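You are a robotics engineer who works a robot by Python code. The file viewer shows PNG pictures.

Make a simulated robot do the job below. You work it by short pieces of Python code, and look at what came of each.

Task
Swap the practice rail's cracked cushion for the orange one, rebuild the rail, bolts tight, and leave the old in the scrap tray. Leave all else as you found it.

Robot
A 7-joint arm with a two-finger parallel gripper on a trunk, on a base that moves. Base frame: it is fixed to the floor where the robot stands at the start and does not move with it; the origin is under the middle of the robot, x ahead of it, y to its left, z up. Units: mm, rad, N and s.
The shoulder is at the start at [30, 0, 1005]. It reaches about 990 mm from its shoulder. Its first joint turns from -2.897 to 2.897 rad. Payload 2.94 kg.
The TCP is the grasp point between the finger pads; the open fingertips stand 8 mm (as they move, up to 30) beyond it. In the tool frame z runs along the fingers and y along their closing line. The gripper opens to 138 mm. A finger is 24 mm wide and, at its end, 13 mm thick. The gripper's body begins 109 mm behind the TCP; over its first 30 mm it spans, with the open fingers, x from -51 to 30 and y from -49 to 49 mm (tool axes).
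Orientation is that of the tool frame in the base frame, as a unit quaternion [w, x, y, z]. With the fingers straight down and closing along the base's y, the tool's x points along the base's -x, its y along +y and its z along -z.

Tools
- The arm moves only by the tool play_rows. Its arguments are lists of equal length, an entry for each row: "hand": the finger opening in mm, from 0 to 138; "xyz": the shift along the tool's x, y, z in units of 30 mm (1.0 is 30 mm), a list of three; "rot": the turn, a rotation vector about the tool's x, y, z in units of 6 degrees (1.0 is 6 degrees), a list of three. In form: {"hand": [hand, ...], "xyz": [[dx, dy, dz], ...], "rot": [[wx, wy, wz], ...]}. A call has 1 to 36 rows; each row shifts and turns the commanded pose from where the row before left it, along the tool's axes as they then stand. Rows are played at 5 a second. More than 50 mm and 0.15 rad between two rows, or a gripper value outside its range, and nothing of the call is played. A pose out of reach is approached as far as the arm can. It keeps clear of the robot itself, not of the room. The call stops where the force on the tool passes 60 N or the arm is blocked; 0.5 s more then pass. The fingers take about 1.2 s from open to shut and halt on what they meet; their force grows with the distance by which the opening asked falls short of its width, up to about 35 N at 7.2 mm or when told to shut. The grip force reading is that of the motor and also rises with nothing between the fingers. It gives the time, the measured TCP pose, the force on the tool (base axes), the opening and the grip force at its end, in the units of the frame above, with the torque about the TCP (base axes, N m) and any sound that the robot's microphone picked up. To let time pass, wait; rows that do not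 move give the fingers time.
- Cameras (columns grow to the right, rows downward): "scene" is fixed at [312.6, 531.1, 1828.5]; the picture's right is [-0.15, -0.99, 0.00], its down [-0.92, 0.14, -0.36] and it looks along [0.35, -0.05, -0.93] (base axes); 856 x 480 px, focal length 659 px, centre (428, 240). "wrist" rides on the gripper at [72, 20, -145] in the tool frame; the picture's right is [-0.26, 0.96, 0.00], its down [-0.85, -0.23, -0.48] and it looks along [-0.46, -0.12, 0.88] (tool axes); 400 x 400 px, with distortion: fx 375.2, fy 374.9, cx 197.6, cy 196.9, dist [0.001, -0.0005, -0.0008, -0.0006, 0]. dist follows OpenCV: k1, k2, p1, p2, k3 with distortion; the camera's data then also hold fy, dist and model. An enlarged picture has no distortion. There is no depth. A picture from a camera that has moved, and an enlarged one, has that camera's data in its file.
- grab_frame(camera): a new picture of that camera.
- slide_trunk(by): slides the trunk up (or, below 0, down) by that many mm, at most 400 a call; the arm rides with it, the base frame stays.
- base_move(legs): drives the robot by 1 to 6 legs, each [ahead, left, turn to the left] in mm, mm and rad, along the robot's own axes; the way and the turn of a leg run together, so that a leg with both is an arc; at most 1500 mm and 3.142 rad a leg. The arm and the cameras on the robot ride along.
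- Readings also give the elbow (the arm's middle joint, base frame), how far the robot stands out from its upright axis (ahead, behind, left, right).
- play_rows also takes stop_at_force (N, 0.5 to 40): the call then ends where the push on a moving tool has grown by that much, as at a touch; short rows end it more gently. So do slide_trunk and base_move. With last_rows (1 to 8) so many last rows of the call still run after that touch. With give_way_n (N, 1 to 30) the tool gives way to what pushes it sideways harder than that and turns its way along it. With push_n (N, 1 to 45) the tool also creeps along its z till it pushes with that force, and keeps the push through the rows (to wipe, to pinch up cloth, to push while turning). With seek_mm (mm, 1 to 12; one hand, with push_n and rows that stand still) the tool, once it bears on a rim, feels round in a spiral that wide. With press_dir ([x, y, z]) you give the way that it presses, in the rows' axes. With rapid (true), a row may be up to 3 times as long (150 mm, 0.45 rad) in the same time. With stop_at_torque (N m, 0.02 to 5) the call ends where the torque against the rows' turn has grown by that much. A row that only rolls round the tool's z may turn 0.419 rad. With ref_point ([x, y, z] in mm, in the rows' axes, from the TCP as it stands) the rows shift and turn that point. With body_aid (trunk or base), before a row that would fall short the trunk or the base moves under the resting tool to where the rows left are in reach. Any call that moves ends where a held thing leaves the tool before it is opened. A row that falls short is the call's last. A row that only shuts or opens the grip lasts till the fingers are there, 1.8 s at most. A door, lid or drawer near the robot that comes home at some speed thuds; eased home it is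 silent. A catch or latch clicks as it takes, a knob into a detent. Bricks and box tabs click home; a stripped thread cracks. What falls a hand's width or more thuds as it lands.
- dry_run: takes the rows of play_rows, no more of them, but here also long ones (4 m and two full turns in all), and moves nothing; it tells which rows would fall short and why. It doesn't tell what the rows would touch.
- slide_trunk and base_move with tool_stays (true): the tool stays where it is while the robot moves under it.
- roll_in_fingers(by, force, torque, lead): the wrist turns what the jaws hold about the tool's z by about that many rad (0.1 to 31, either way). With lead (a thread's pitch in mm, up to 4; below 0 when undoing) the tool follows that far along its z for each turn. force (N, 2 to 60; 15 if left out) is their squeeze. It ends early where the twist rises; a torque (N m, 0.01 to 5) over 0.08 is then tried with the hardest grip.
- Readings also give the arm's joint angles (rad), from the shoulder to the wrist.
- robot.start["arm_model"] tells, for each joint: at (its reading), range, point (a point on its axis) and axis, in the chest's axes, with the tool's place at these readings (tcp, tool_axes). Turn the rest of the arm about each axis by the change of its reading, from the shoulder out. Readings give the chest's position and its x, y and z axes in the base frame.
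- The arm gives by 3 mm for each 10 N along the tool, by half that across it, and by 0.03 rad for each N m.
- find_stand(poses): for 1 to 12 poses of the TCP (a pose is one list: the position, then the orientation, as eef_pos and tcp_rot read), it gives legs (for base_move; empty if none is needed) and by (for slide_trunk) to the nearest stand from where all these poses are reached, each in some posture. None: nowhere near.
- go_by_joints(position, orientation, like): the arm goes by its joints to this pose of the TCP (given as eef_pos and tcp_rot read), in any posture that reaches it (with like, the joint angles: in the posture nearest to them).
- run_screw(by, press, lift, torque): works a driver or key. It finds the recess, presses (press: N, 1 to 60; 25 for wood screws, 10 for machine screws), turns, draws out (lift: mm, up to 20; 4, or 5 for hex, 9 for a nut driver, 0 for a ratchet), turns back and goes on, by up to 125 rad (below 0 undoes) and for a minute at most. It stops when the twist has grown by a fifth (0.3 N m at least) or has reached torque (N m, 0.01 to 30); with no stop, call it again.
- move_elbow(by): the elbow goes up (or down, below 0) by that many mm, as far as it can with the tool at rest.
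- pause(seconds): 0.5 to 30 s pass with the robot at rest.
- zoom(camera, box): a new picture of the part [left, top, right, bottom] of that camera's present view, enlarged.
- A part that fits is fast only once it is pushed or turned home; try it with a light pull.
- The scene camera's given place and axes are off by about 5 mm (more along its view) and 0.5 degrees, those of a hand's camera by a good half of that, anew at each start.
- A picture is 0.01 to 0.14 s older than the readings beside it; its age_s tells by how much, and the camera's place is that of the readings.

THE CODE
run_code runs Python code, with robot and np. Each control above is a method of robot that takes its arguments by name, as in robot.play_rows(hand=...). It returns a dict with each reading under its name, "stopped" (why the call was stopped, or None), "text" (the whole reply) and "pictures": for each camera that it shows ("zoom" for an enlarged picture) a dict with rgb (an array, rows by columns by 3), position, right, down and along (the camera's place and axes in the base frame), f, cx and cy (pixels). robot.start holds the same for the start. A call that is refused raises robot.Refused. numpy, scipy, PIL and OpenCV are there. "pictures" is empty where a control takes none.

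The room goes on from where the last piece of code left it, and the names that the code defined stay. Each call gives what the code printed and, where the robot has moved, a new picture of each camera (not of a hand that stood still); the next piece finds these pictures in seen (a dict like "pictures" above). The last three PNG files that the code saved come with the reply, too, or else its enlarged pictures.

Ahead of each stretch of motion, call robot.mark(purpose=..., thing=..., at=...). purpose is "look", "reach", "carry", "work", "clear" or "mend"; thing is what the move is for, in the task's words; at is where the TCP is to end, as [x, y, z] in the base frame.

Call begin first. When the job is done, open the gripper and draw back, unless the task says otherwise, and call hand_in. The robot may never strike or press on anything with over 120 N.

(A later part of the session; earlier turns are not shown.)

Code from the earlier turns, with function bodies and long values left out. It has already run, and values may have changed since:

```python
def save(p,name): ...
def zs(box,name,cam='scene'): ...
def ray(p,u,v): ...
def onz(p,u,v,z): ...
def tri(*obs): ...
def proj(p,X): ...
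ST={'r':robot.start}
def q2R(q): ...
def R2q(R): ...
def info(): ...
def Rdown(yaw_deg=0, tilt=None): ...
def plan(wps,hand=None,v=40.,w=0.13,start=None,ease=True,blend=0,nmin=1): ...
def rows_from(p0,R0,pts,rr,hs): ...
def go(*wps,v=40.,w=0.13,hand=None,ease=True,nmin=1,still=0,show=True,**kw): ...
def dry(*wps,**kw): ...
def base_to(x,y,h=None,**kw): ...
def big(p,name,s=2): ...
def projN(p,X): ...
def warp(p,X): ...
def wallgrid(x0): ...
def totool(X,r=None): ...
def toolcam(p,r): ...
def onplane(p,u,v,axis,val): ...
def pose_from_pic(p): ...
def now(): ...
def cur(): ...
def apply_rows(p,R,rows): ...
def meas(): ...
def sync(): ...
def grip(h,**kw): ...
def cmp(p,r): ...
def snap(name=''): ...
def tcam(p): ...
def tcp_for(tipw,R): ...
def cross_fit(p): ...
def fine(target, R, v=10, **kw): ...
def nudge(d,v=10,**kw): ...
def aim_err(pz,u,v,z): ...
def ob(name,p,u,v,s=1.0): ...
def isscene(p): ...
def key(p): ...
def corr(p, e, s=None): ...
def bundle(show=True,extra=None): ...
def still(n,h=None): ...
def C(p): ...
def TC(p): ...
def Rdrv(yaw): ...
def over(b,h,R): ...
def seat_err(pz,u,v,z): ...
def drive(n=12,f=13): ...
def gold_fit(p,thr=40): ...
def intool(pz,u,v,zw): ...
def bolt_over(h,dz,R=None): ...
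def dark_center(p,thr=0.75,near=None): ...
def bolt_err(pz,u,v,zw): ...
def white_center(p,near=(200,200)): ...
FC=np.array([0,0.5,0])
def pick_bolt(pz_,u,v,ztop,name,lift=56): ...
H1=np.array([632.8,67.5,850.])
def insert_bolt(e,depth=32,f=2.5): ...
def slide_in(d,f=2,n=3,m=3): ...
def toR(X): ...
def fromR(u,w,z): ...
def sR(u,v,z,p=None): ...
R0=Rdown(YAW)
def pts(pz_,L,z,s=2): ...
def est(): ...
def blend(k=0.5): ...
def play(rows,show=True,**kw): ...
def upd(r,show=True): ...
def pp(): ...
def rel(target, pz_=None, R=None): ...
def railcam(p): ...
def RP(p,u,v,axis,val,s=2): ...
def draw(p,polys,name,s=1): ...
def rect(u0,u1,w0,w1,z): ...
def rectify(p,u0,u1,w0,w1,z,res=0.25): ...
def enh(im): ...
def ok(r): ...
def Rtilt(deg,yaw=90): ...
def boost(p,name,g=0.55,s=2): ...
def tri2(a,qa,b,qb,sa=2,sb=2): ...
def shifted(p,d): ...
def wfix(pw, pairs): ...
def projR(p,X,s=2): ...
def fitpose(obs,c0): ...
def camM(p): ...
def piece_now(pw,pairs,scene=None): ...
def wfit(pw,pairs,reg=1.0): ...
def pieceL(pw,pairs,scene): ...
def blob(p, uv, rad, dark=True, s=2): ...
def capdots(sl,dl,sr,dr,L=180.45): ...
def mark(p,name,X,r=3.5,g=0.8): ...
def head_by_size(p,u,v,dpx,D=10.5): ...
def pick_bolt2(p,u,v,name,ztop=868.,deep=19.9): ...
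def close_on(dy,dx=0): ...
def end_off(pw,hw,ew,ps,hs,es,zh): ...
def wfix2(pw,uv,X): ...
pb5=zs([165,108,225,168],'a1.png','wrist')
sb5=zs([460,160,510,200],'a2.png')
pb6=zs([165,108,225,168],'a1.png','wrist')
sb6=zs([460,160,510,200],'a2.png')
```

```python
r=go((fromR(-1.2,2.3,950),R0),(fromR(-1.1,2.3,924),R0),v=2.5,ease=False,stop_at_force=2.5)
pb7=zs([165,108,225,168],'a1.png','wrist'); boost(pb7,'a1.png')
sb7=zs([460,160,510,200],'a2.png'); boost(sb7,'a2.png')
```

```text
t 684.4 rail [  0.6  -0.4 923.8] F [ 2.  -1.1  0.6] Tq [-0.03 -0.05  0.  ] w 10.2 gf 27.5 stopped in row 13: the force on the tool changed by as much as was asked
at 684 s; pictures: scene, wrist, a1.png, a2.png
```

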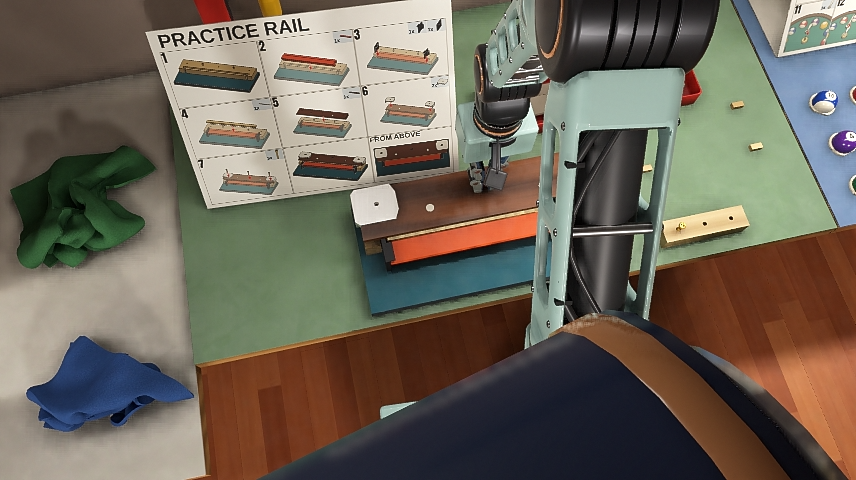

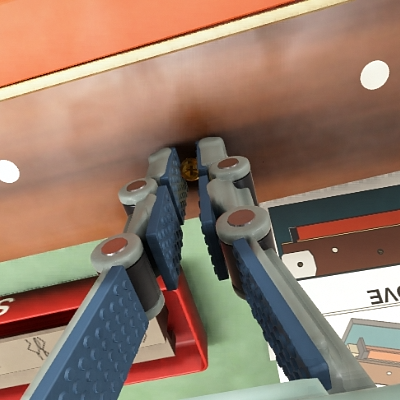

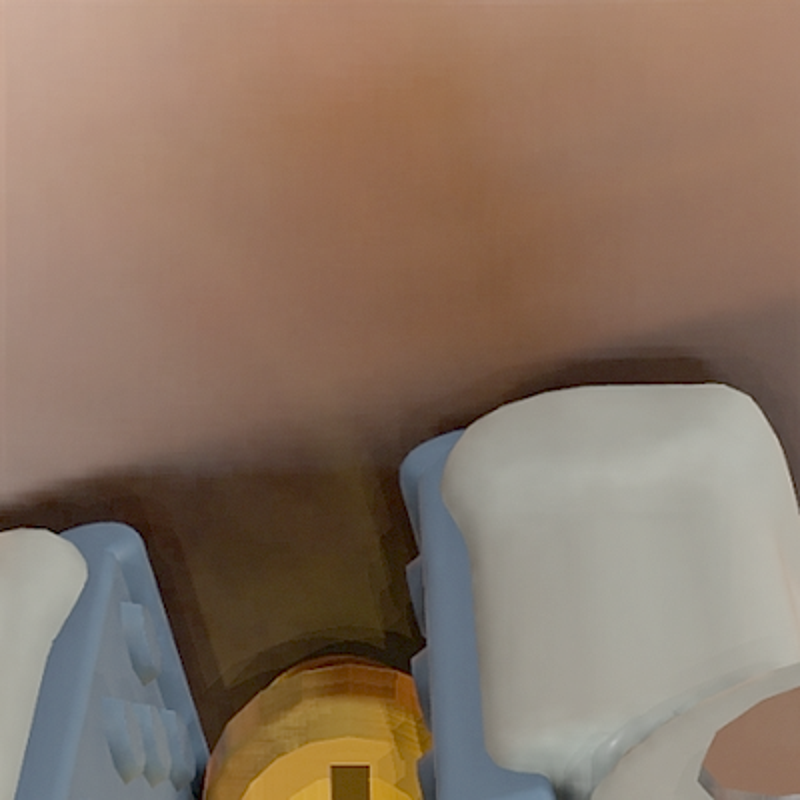

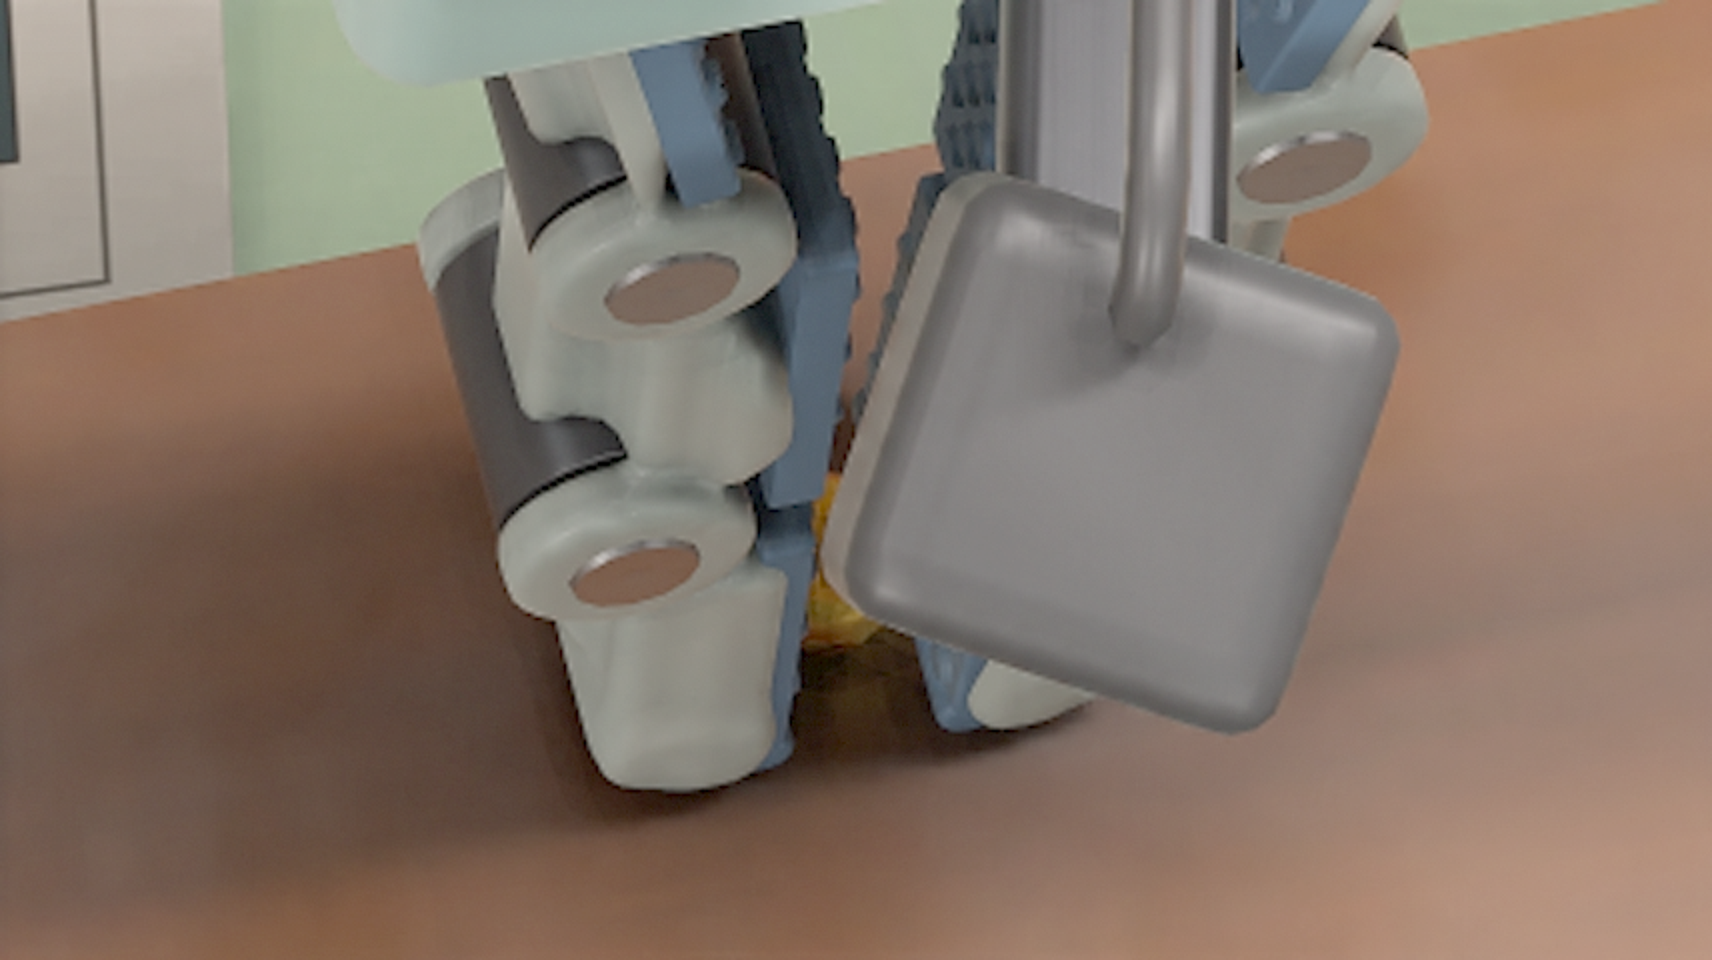

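```python
robot.mark(purpose="clear",thing="middle bolt",at=[float(x) for x in fromR(-1,2,938)])
c,Rc=cur(); print(toR(c),H1)
r=play(dict(hand=[9,13,17,20,21],xyz=[[0,0,0],[0,0,0],[0,0,-0.5/30],[0,0,-5/30],[0,0,-10/30]],rot=[[0,0,0]]*5))
z=zs([150,100,250,200],'a3.png','wrist'); big(z,'a3.png')
if ok(r):
    robot.mark(purpose="reach",thing="left bolt",at=[float(x) for x in fromR(H1[0],H1[1],888)])
    r=go((fromR(-12,-25,962),R0,21),(fromR(-105,-255,950),R0,21),(fromR(H1[0]-0.3,H1[1]+2.8,920),R0,21),v=35)
    r=go((fromR(H1[0]-0.3,H1[1]+2.8,903),R0,21),v=8,still=1,stop_at_force=3)
    pc1=zs([150,100,250,200],'a1.png','wrist'); big(pc1,'a1.png')
```

```text
[ -1.1    2.3  923.01] [632.8  67.5 850. ]
t 686.1 rail [  0.9  -0.4 939.3] F [ 0.1  0.1 -0.4] Tq [-0.01  0.02  0.02] w 20.1 gf 0.1 
t 691.2 rail [297.1 -79.  934.2] F [-0.7  0.3 -0.2] Tq [0.   0.04 0.04] w 20.1 gf 0.1 out of reach, approached as far as the arm can: row 22 (row 22: the arm is stretched; short by 13.0 mm and 0.0 rad)
t 692.4 rail [295.8 -79.9 917. ] F [ 0.3 -0.4  0.8] Tq [ 0.01 -0.05 -0.02] w 20.1 gf 0.1
at 692 s; pictures: scene, wrist, a3.png, a1.png
```

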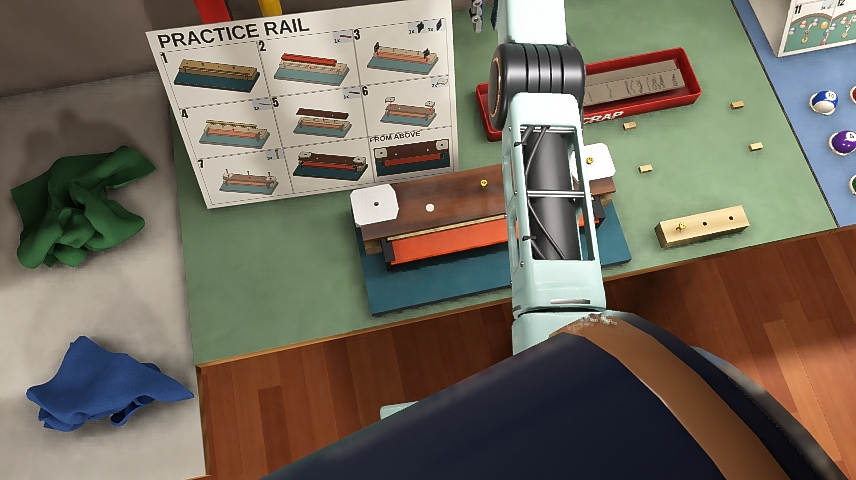

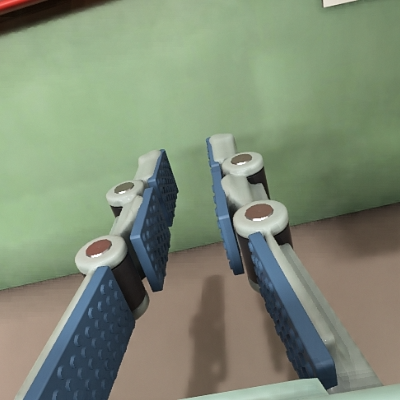

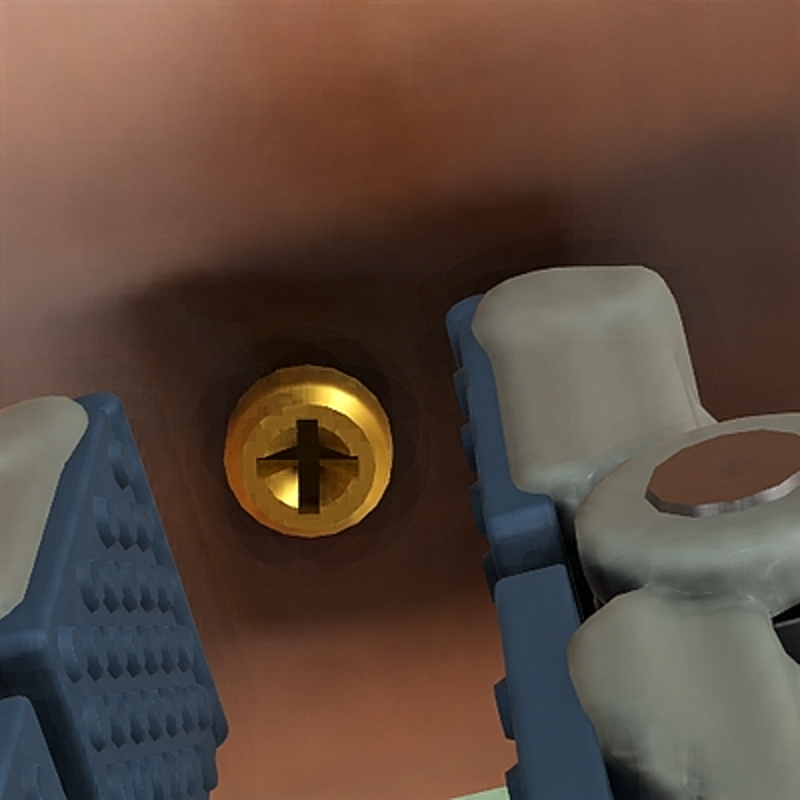

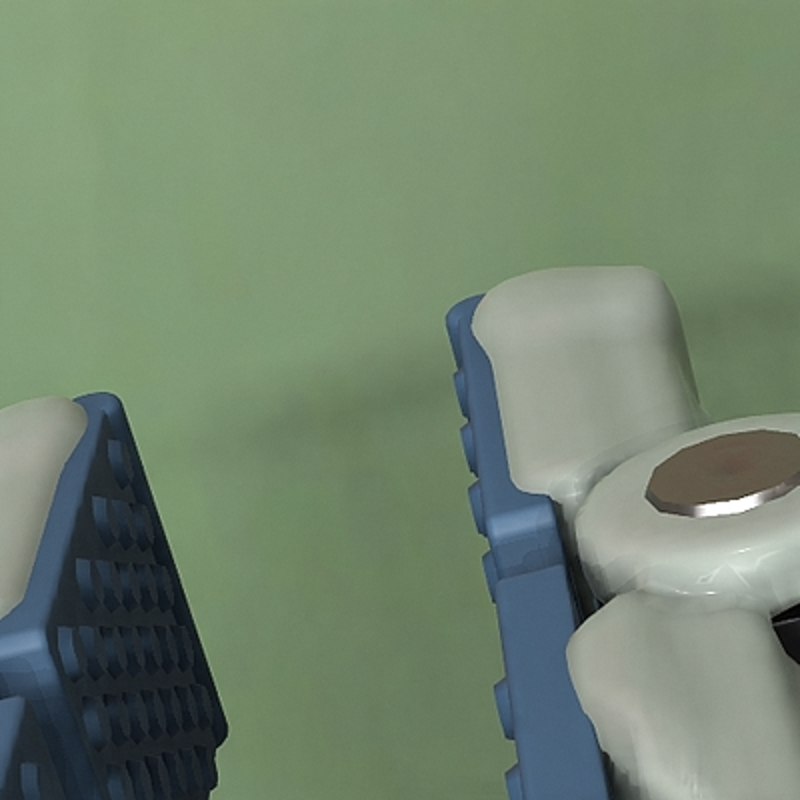

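```python
print('cmd',toR(cur()[0]),cur()[0],'now',now()[0], (now()[1]*R0.inv()).as_rotvec())
info()
print(toR(H1))
s=zs([380,0,760,260],'a1.png'); big(s,'a1.png')
```

```text
cmd [632.5  70.3 903. ] [1360.27  481.95  903.  ] now [1033.96  310.58  917.31] [ 0. -0. -0.]
joint angles [0.124, 1.492, 0.075, 0.276, -0.075, 1.374, -0.182]
elbow [687.3, 349.4, 1226.7]
trunk travel left (down, up) [-450.0, 4.0]
robot x, y, heading [300.6, 403.0, -0.018]
stands out [789.0, 283.0, 283.0, 283.0]
chest position [299.7, 400.0, 1229.2]
[-120.77 -295.16  850.  ]
at 692 s; pictures: a1.png
```

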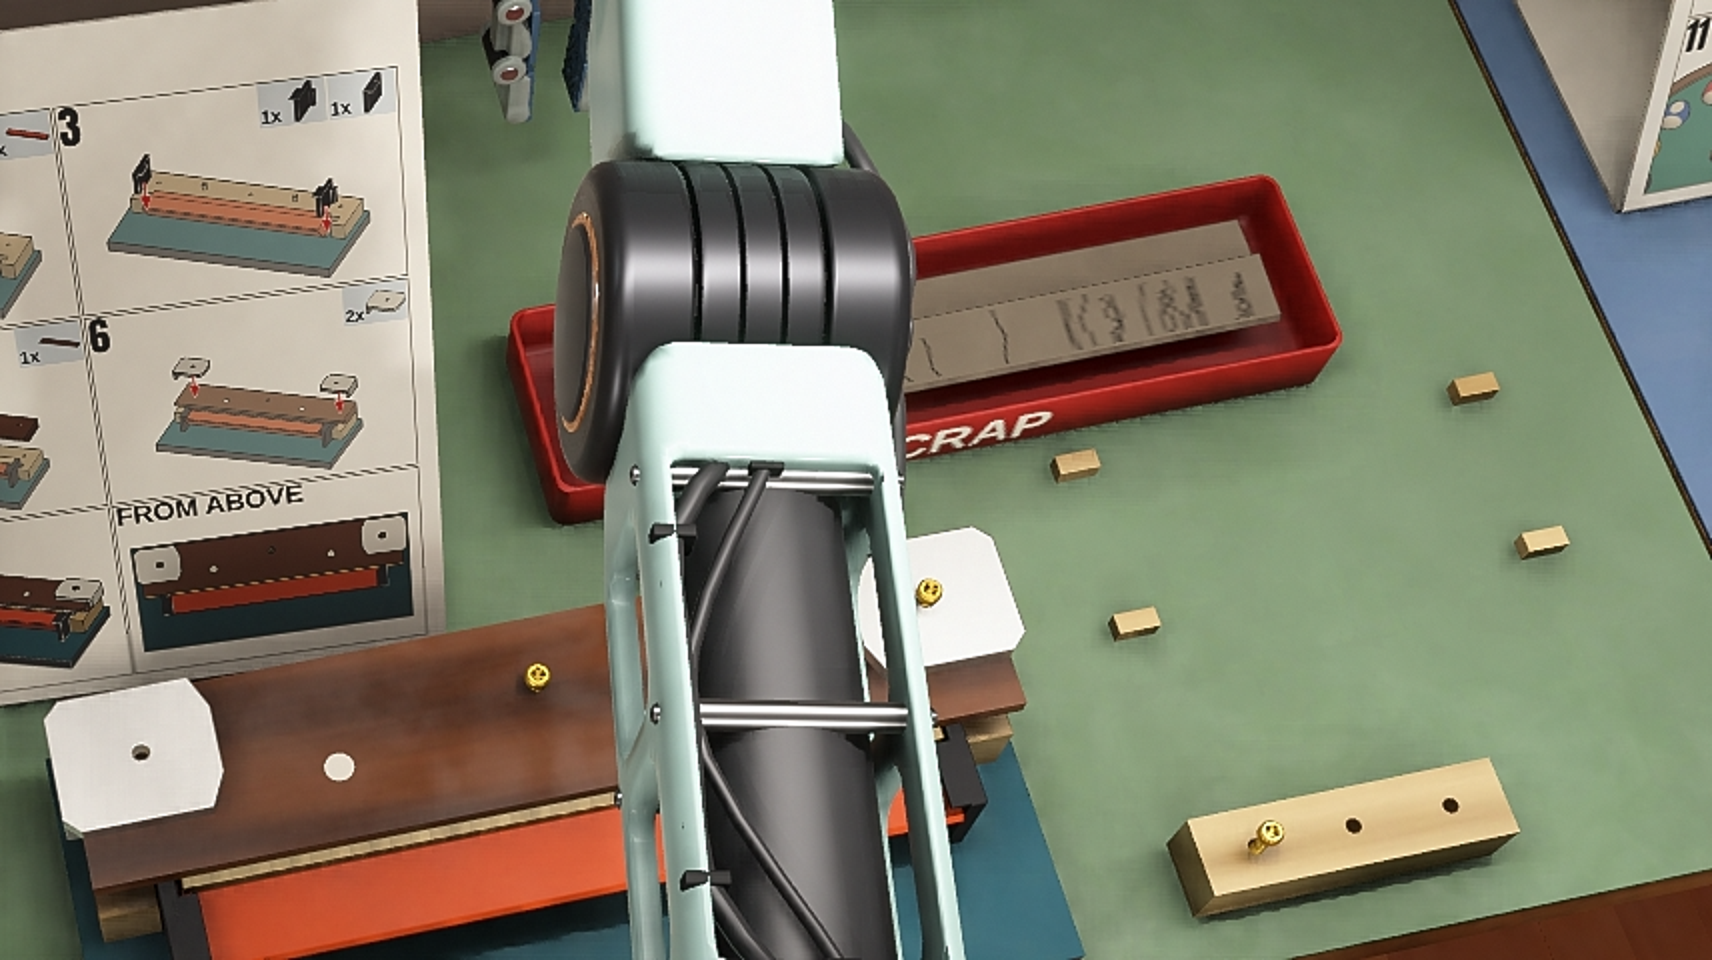

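```python
print([l for l in ST['r']['text'].split('\n')][:3])
ST['cmd']=(est()[0],R0); print(toR(cur()[0]))
h=toR(H1)
wps=[(fromR(245,-108,958),R0,21),(fromR(0,-240,965),R0,21),(fromR(-105,-286,948),R0,21),(fromR(h[0]-0.3,h[1]+1.5,925),R0,21)]
rows=plan(wps,v=35)
d=robot.dry_run(**rows); print(d['text'])
```

```text
['time: 692.4', 'eef_pos: [1034.2, 309.8, 917.0]', 'tcp_rot: [0.001, -0.031, 1.0, 0.001]']
[295.67 -79.53 917.16]
every row is in reach
at 692 s; pictures: scene, wrist
```

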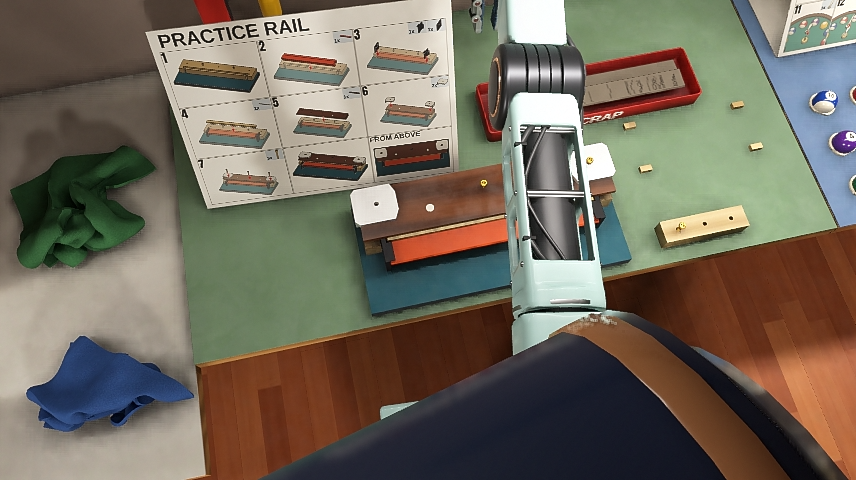

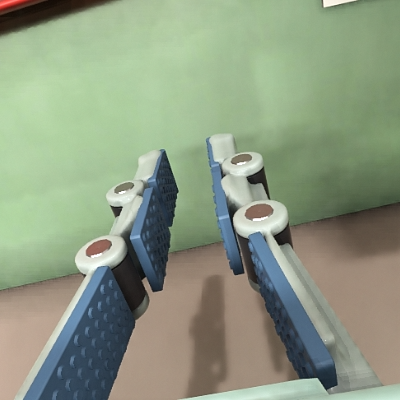

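```python
robot.mark(purpose="mend",thing="left bolt",at=[float(x) for x in fromR(h[0],h[1],925)])
r=play(rows)
print((q2R(r['tcp_rot'])*R0.inv()).as_rotvec(), (now()[1]*R0.inv()).as_rotvec(), toR(now()[0]), toR(cur()[0]))
pc1=zs([150,80,250,180],'a1.png','wrist'); big(pc1,'a1.png')
```

```text
t 696.0 rail [-119.1 -293.6  924.4] F [ 0.   0.1 -0.6] Tq [0.03 0.02 0.  ] w 20.1 gf 0.0 
[ 0. -0. -0.] [ 0. -0. -0.] [-120.33 -292.62  924.87] [-121.07 -293.66  925.  ]
at 696 s; pictures: scene, wrist, a1.png
```

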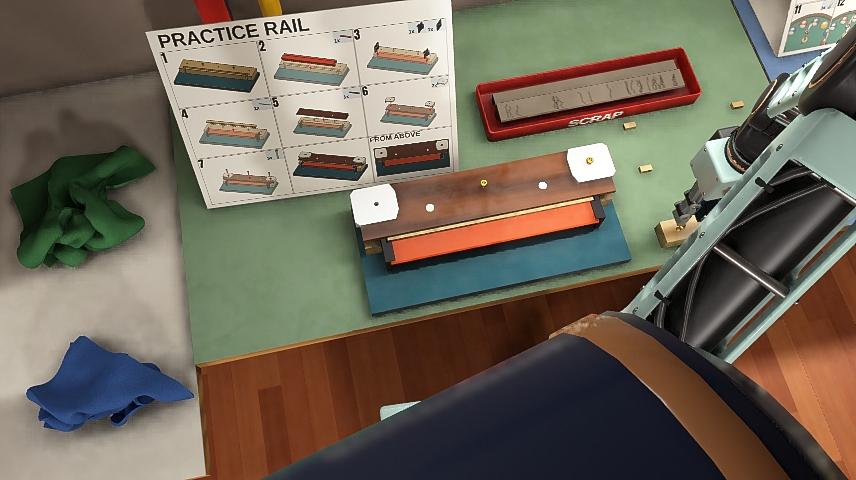

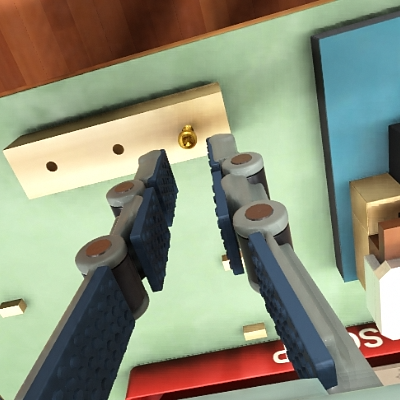

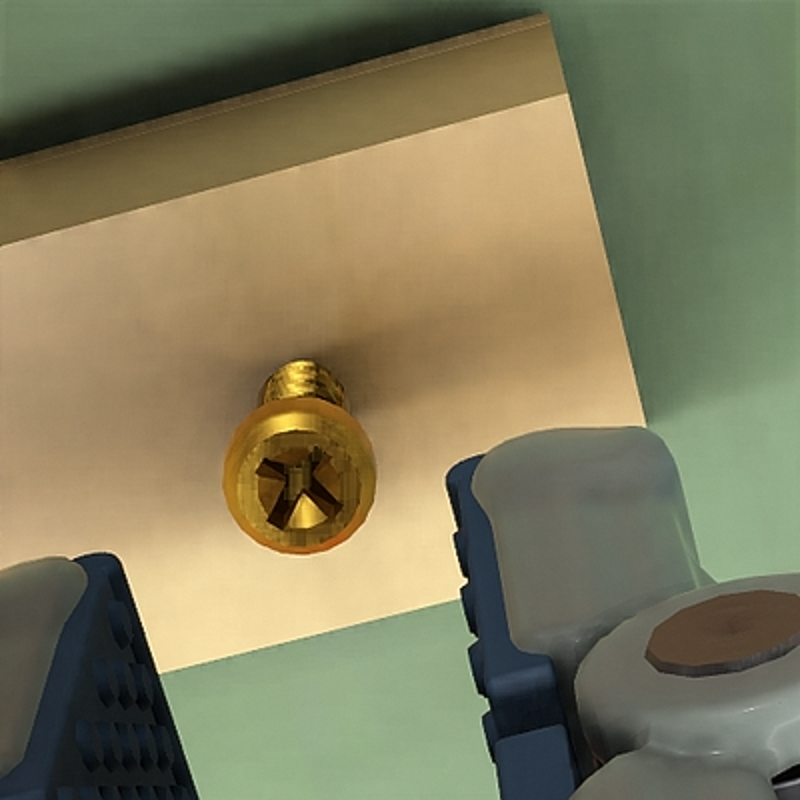

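```python
bt=intool(pc1,299/2,490/2,868.); print(bt,FC)
c,Rc=cur(); d=Rc.apply([bt[0],bt[1]-FC[1],0]); print(d)
robot.mark(purpose="reach",thing="left bolt",at=[float(x) for x in (H1[0],H1[1],888)])
r=go((c+d*0.8+[0,0,-12],Rc,21),(c+d*0.8+[0,0,-22],Rc,21),v=8,still=1,stop_at_force=3)
pc2=zs([150,100,250,200],'a1.png','wrist'); big(pc2,'a1.png')
```

```text
[ 1.74 -1.7  56.86] [0.  0.5 0. ]
[-1.59 -2.31  0.  ]
t 697.5 rail [-121.9 -295.6  902.5] F [ 0.6 -0.3 -0.6] Tq [ 0.   -0.04  0.02] w 20.1 gf 0.0
at 697 s; pictures: scene, wrist, a1.png
```

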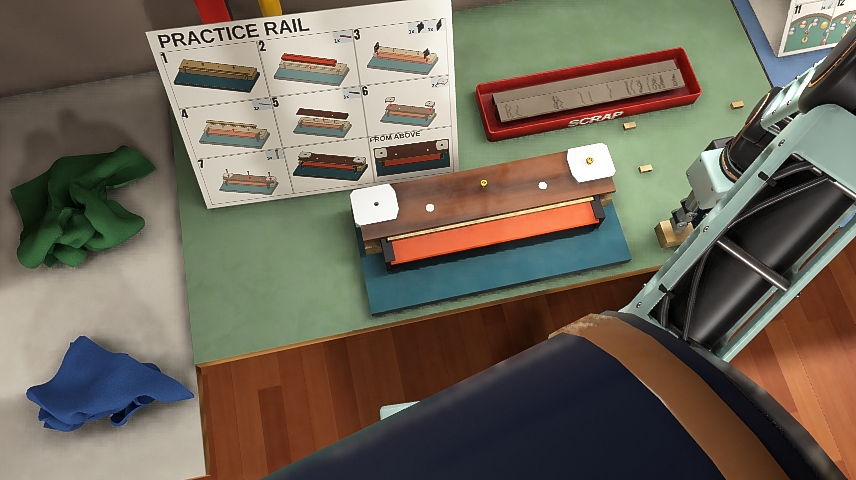

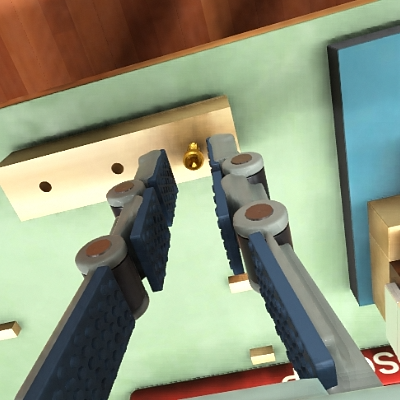

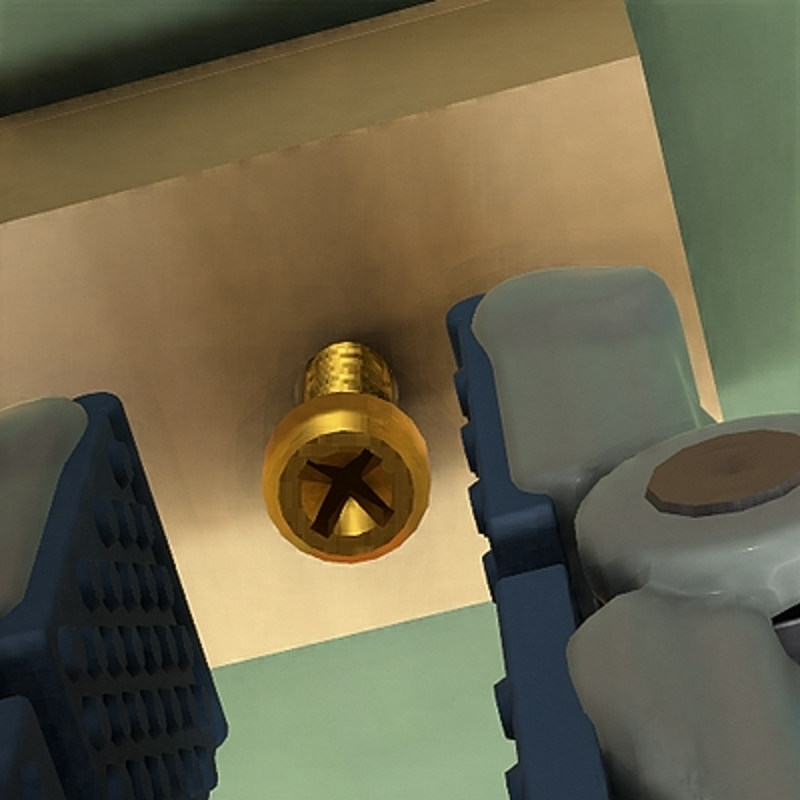

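```python
bt=intool(pc2,346/2,493/2,868.); print(bt)
c,Rc=cur(); d=Rc.apply([bt[0]*0.75,(bt[1]-FC[1])*0.8,bt[2]-19.9]); print(d)
r=go((c+d*[1,1,0.4],Rc,20),(c+d,Rc,18),v=5,stop_at_force=3)
pc3=zs([150,100,250,200],'a1.png','wrist'); big(pc3,'a1.png')
```

```text
[-1.75  1.09 33.87]
[  1.28   0.55 -13.97]
t 698.9 rail [-120.9 -295.   888.8] F [ 0.  -1.2 -0.2] Tq [ 0.01 -0.01  0.02] w 18.2 gf 0.0
at 699 s; pictures: scene, wrist, a1.png
```

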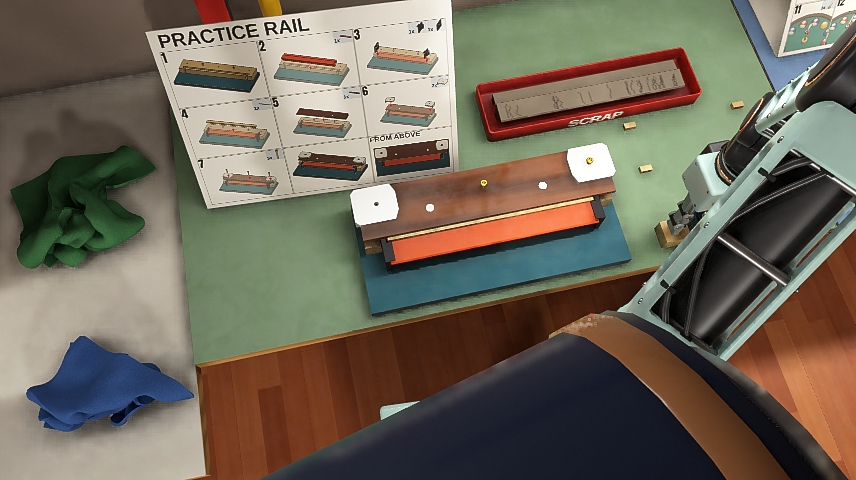

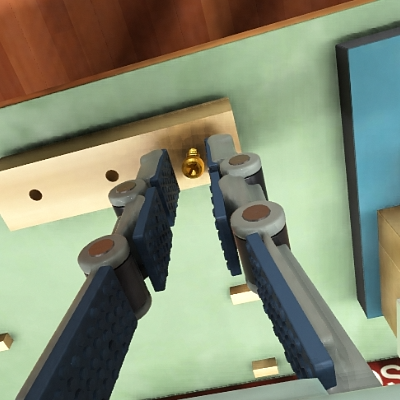

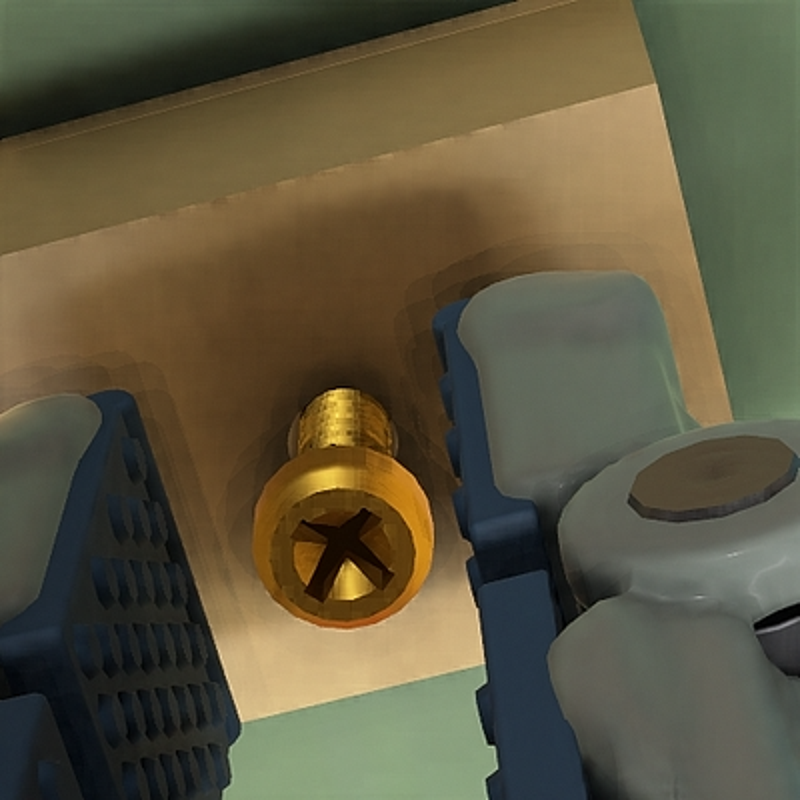

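```python
b1=intool(pc3,343/2,553/2,868.); b0=intool(pc3,320/2,552/2,868.); print(b1,b0)
dd=(b1-b0)*0.8
r=close_on(dd[1],dd[0])
pc4=zs([150,100,250,200],'a1.png','wrist'); big(pc4,'a1.png')
if r['gripper_force']>15 and 9<r['width']<11.5:
    robot.mark(purpose="carry",thing="left bolt",at=[float(x) for x in fromR(0.3,169.8,931)])
    r=nudge([0,0,32],v=6,stop_at_force=6)
    pc5=zs([165,108,225,168],'a2.png','wrist'); boost(pc5,'a2.png')
```

```text
[ 0.46  1.69 19.38] [ 0.87  0.38 19.38]
t 700.0 rail [-121.7 -294.5  888.4] F [0.5 0.8 0.4] Tq [ 0.   -0.04 -0.01] w 10.8 gf 27.1 
t 701.9 rail [-120.7 -293.   919.8] F [-0.8 -0.3 -0.2] Tq [-0.02  0.    0.03] w 10.8 gf 27.2
at 702 s; pictures: scene, wrist, a1.png, a2.png
```

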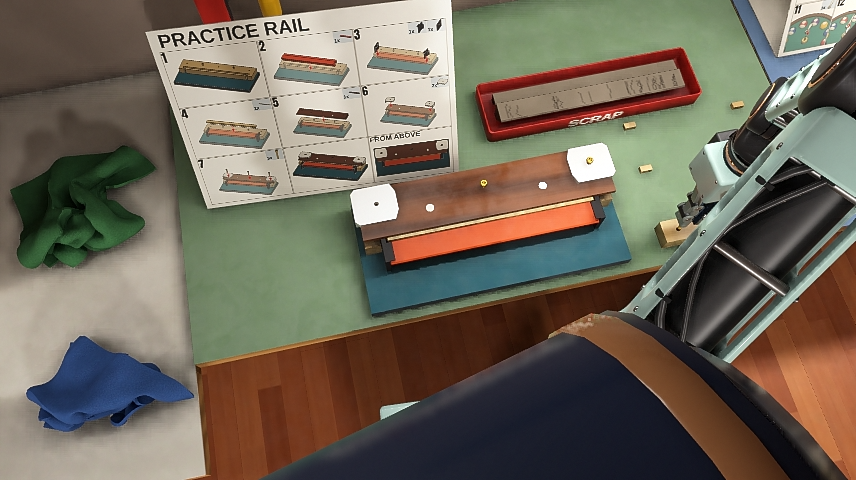

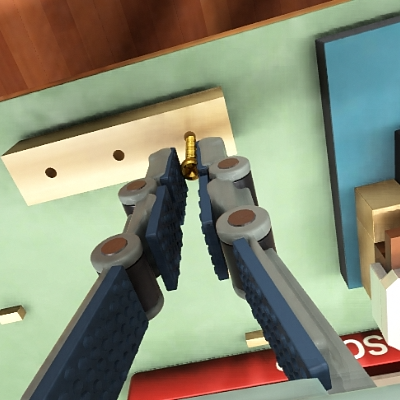

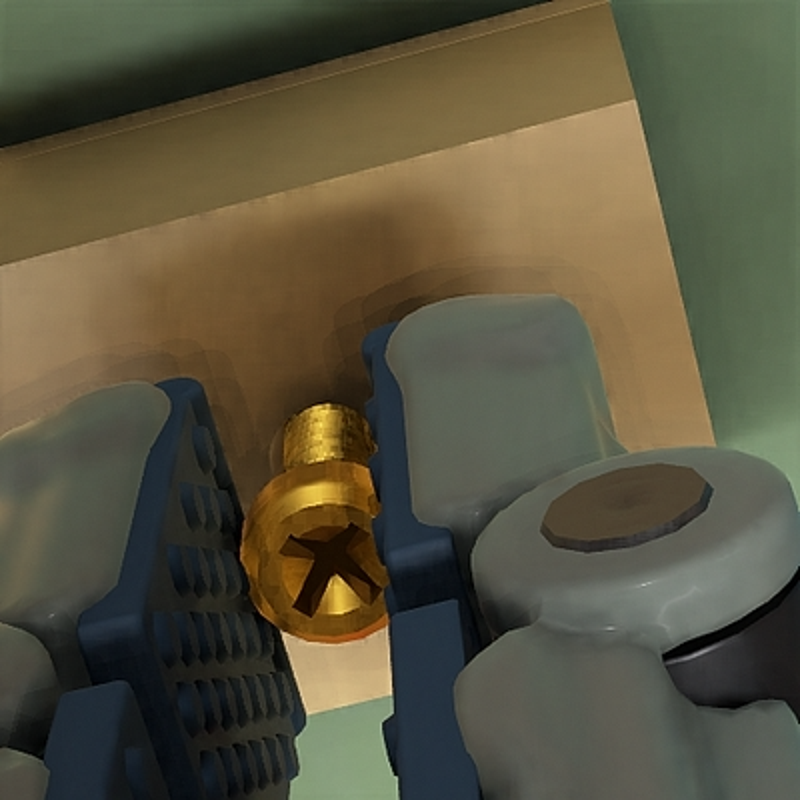

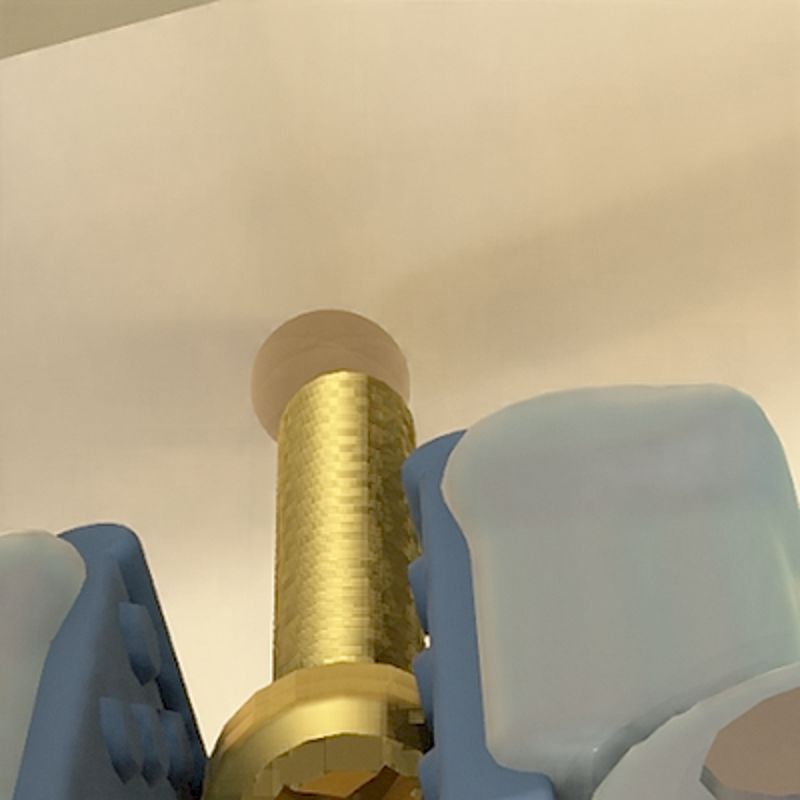

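```python
print(toR(cur()[0]),toR(now()[0]))
r=go((fromR(-116,-280,960),R0),(fromR(-100,-225,984),R0),(fromR(-8,140,988),R0),(fromR(-0.6,168.5,982),R0),v=32)
if ok(r): r=go((fromR(-0.6,169.2,973),R0),v=5,still=1,stop_at_force=3)
pd1=zs([165,108,225,168],'a1.png','wrist'); boost(pd1,'a1.png',0.9)
sd1=zs([352,178,402,218],'a2.png'); boost(sd1,'a2.png',0.9)
```

```text
[-120.83 -293.91  921.03] [-121.75 -294.1   919.1 ]
t 705.9 rail [  2.7 167.2 981.6] F [-0.2  0.2 -0.1] Tq [0.   0.   0.02] w 10.8 gf 27.7 
t 707.2 rail [  1.3 168.3 972. ] F [0.  0.7 0.4] Tq [-0.04  0.01 -0.05] w 10.8 gf 27.1
at 707 s; pictures: scene, wrist, a1.png, a2.png
```

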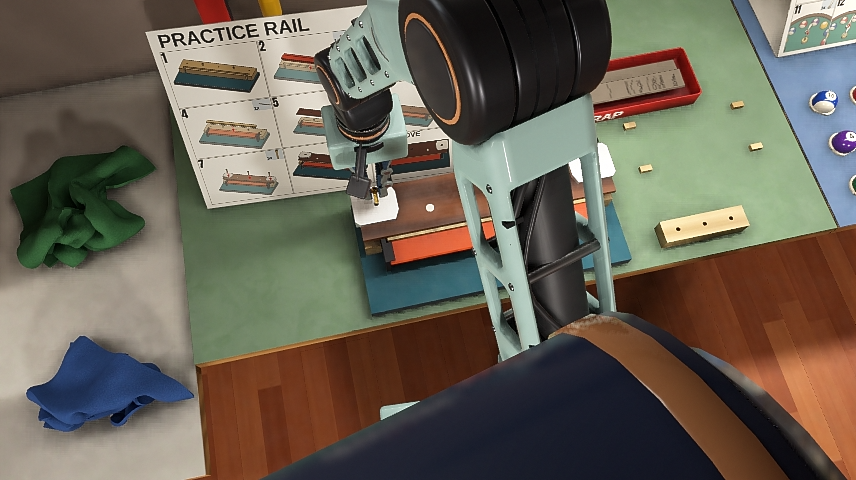

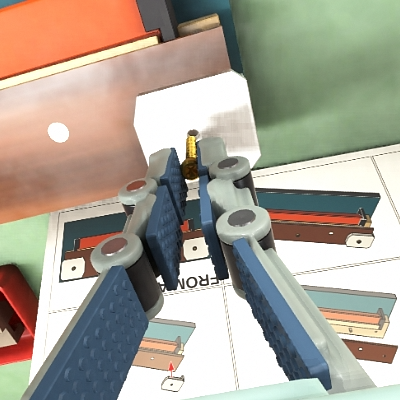

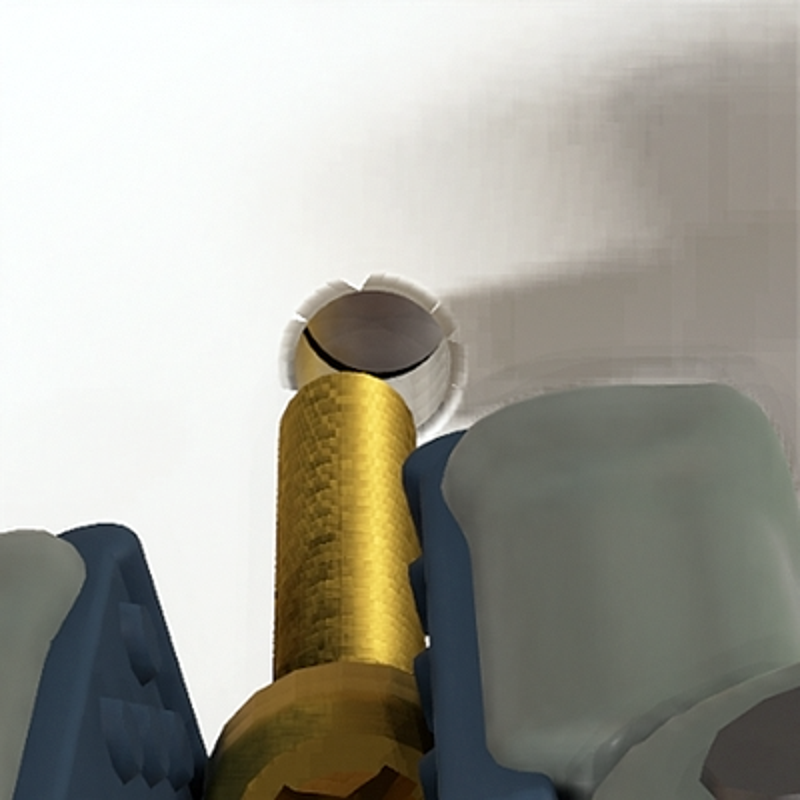

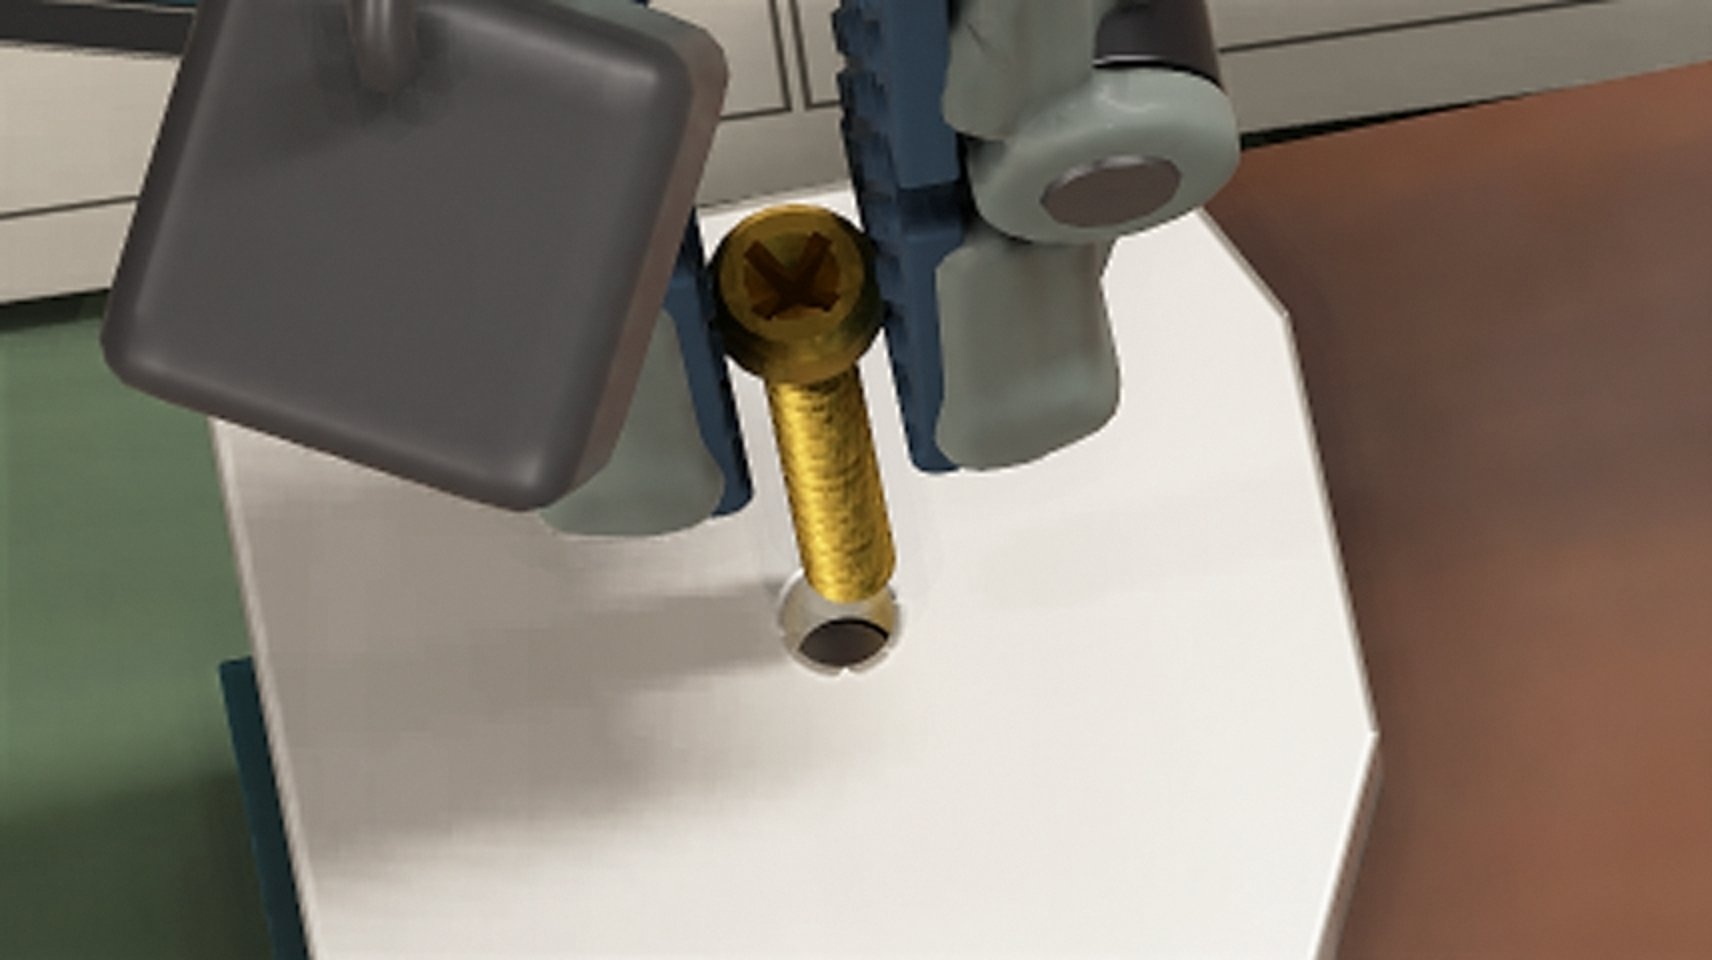

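```python
nd=end_off(pd1,(374,362),(347,436),sd1,(840,620),(850,563),903.2)
c=toR(cur()[0])
r=go((fromR(c[0]+nd[0]*0.8,c[1]+nd[1]*0.85+0.1,c[2]+nd[2]+2.2),R0),v=3,still=1,stop_at_force=2)
pd2=zs([165,108,225,168],'a1.png','wrist'); boost(pd2,'a1.png',0.9)
sd2=zs([352,178,402,218],'a2.png'); boost(sd2,'a2.png',0.9)
```

```text
hole [  0.34 169.46 903.2 ] end [  0.78 168.22 910.63] miss 0.05 need [-0.44  1.24 -7.43]
t 708.4 rail [  2.2 169.2 966.9] F [-0.2  0.  -0.3] Tq [0.01 0.03 0.01] w 10.8 gf 27.2
at 708 s; pictures: scene, wrist, a1.png, a2.png
```

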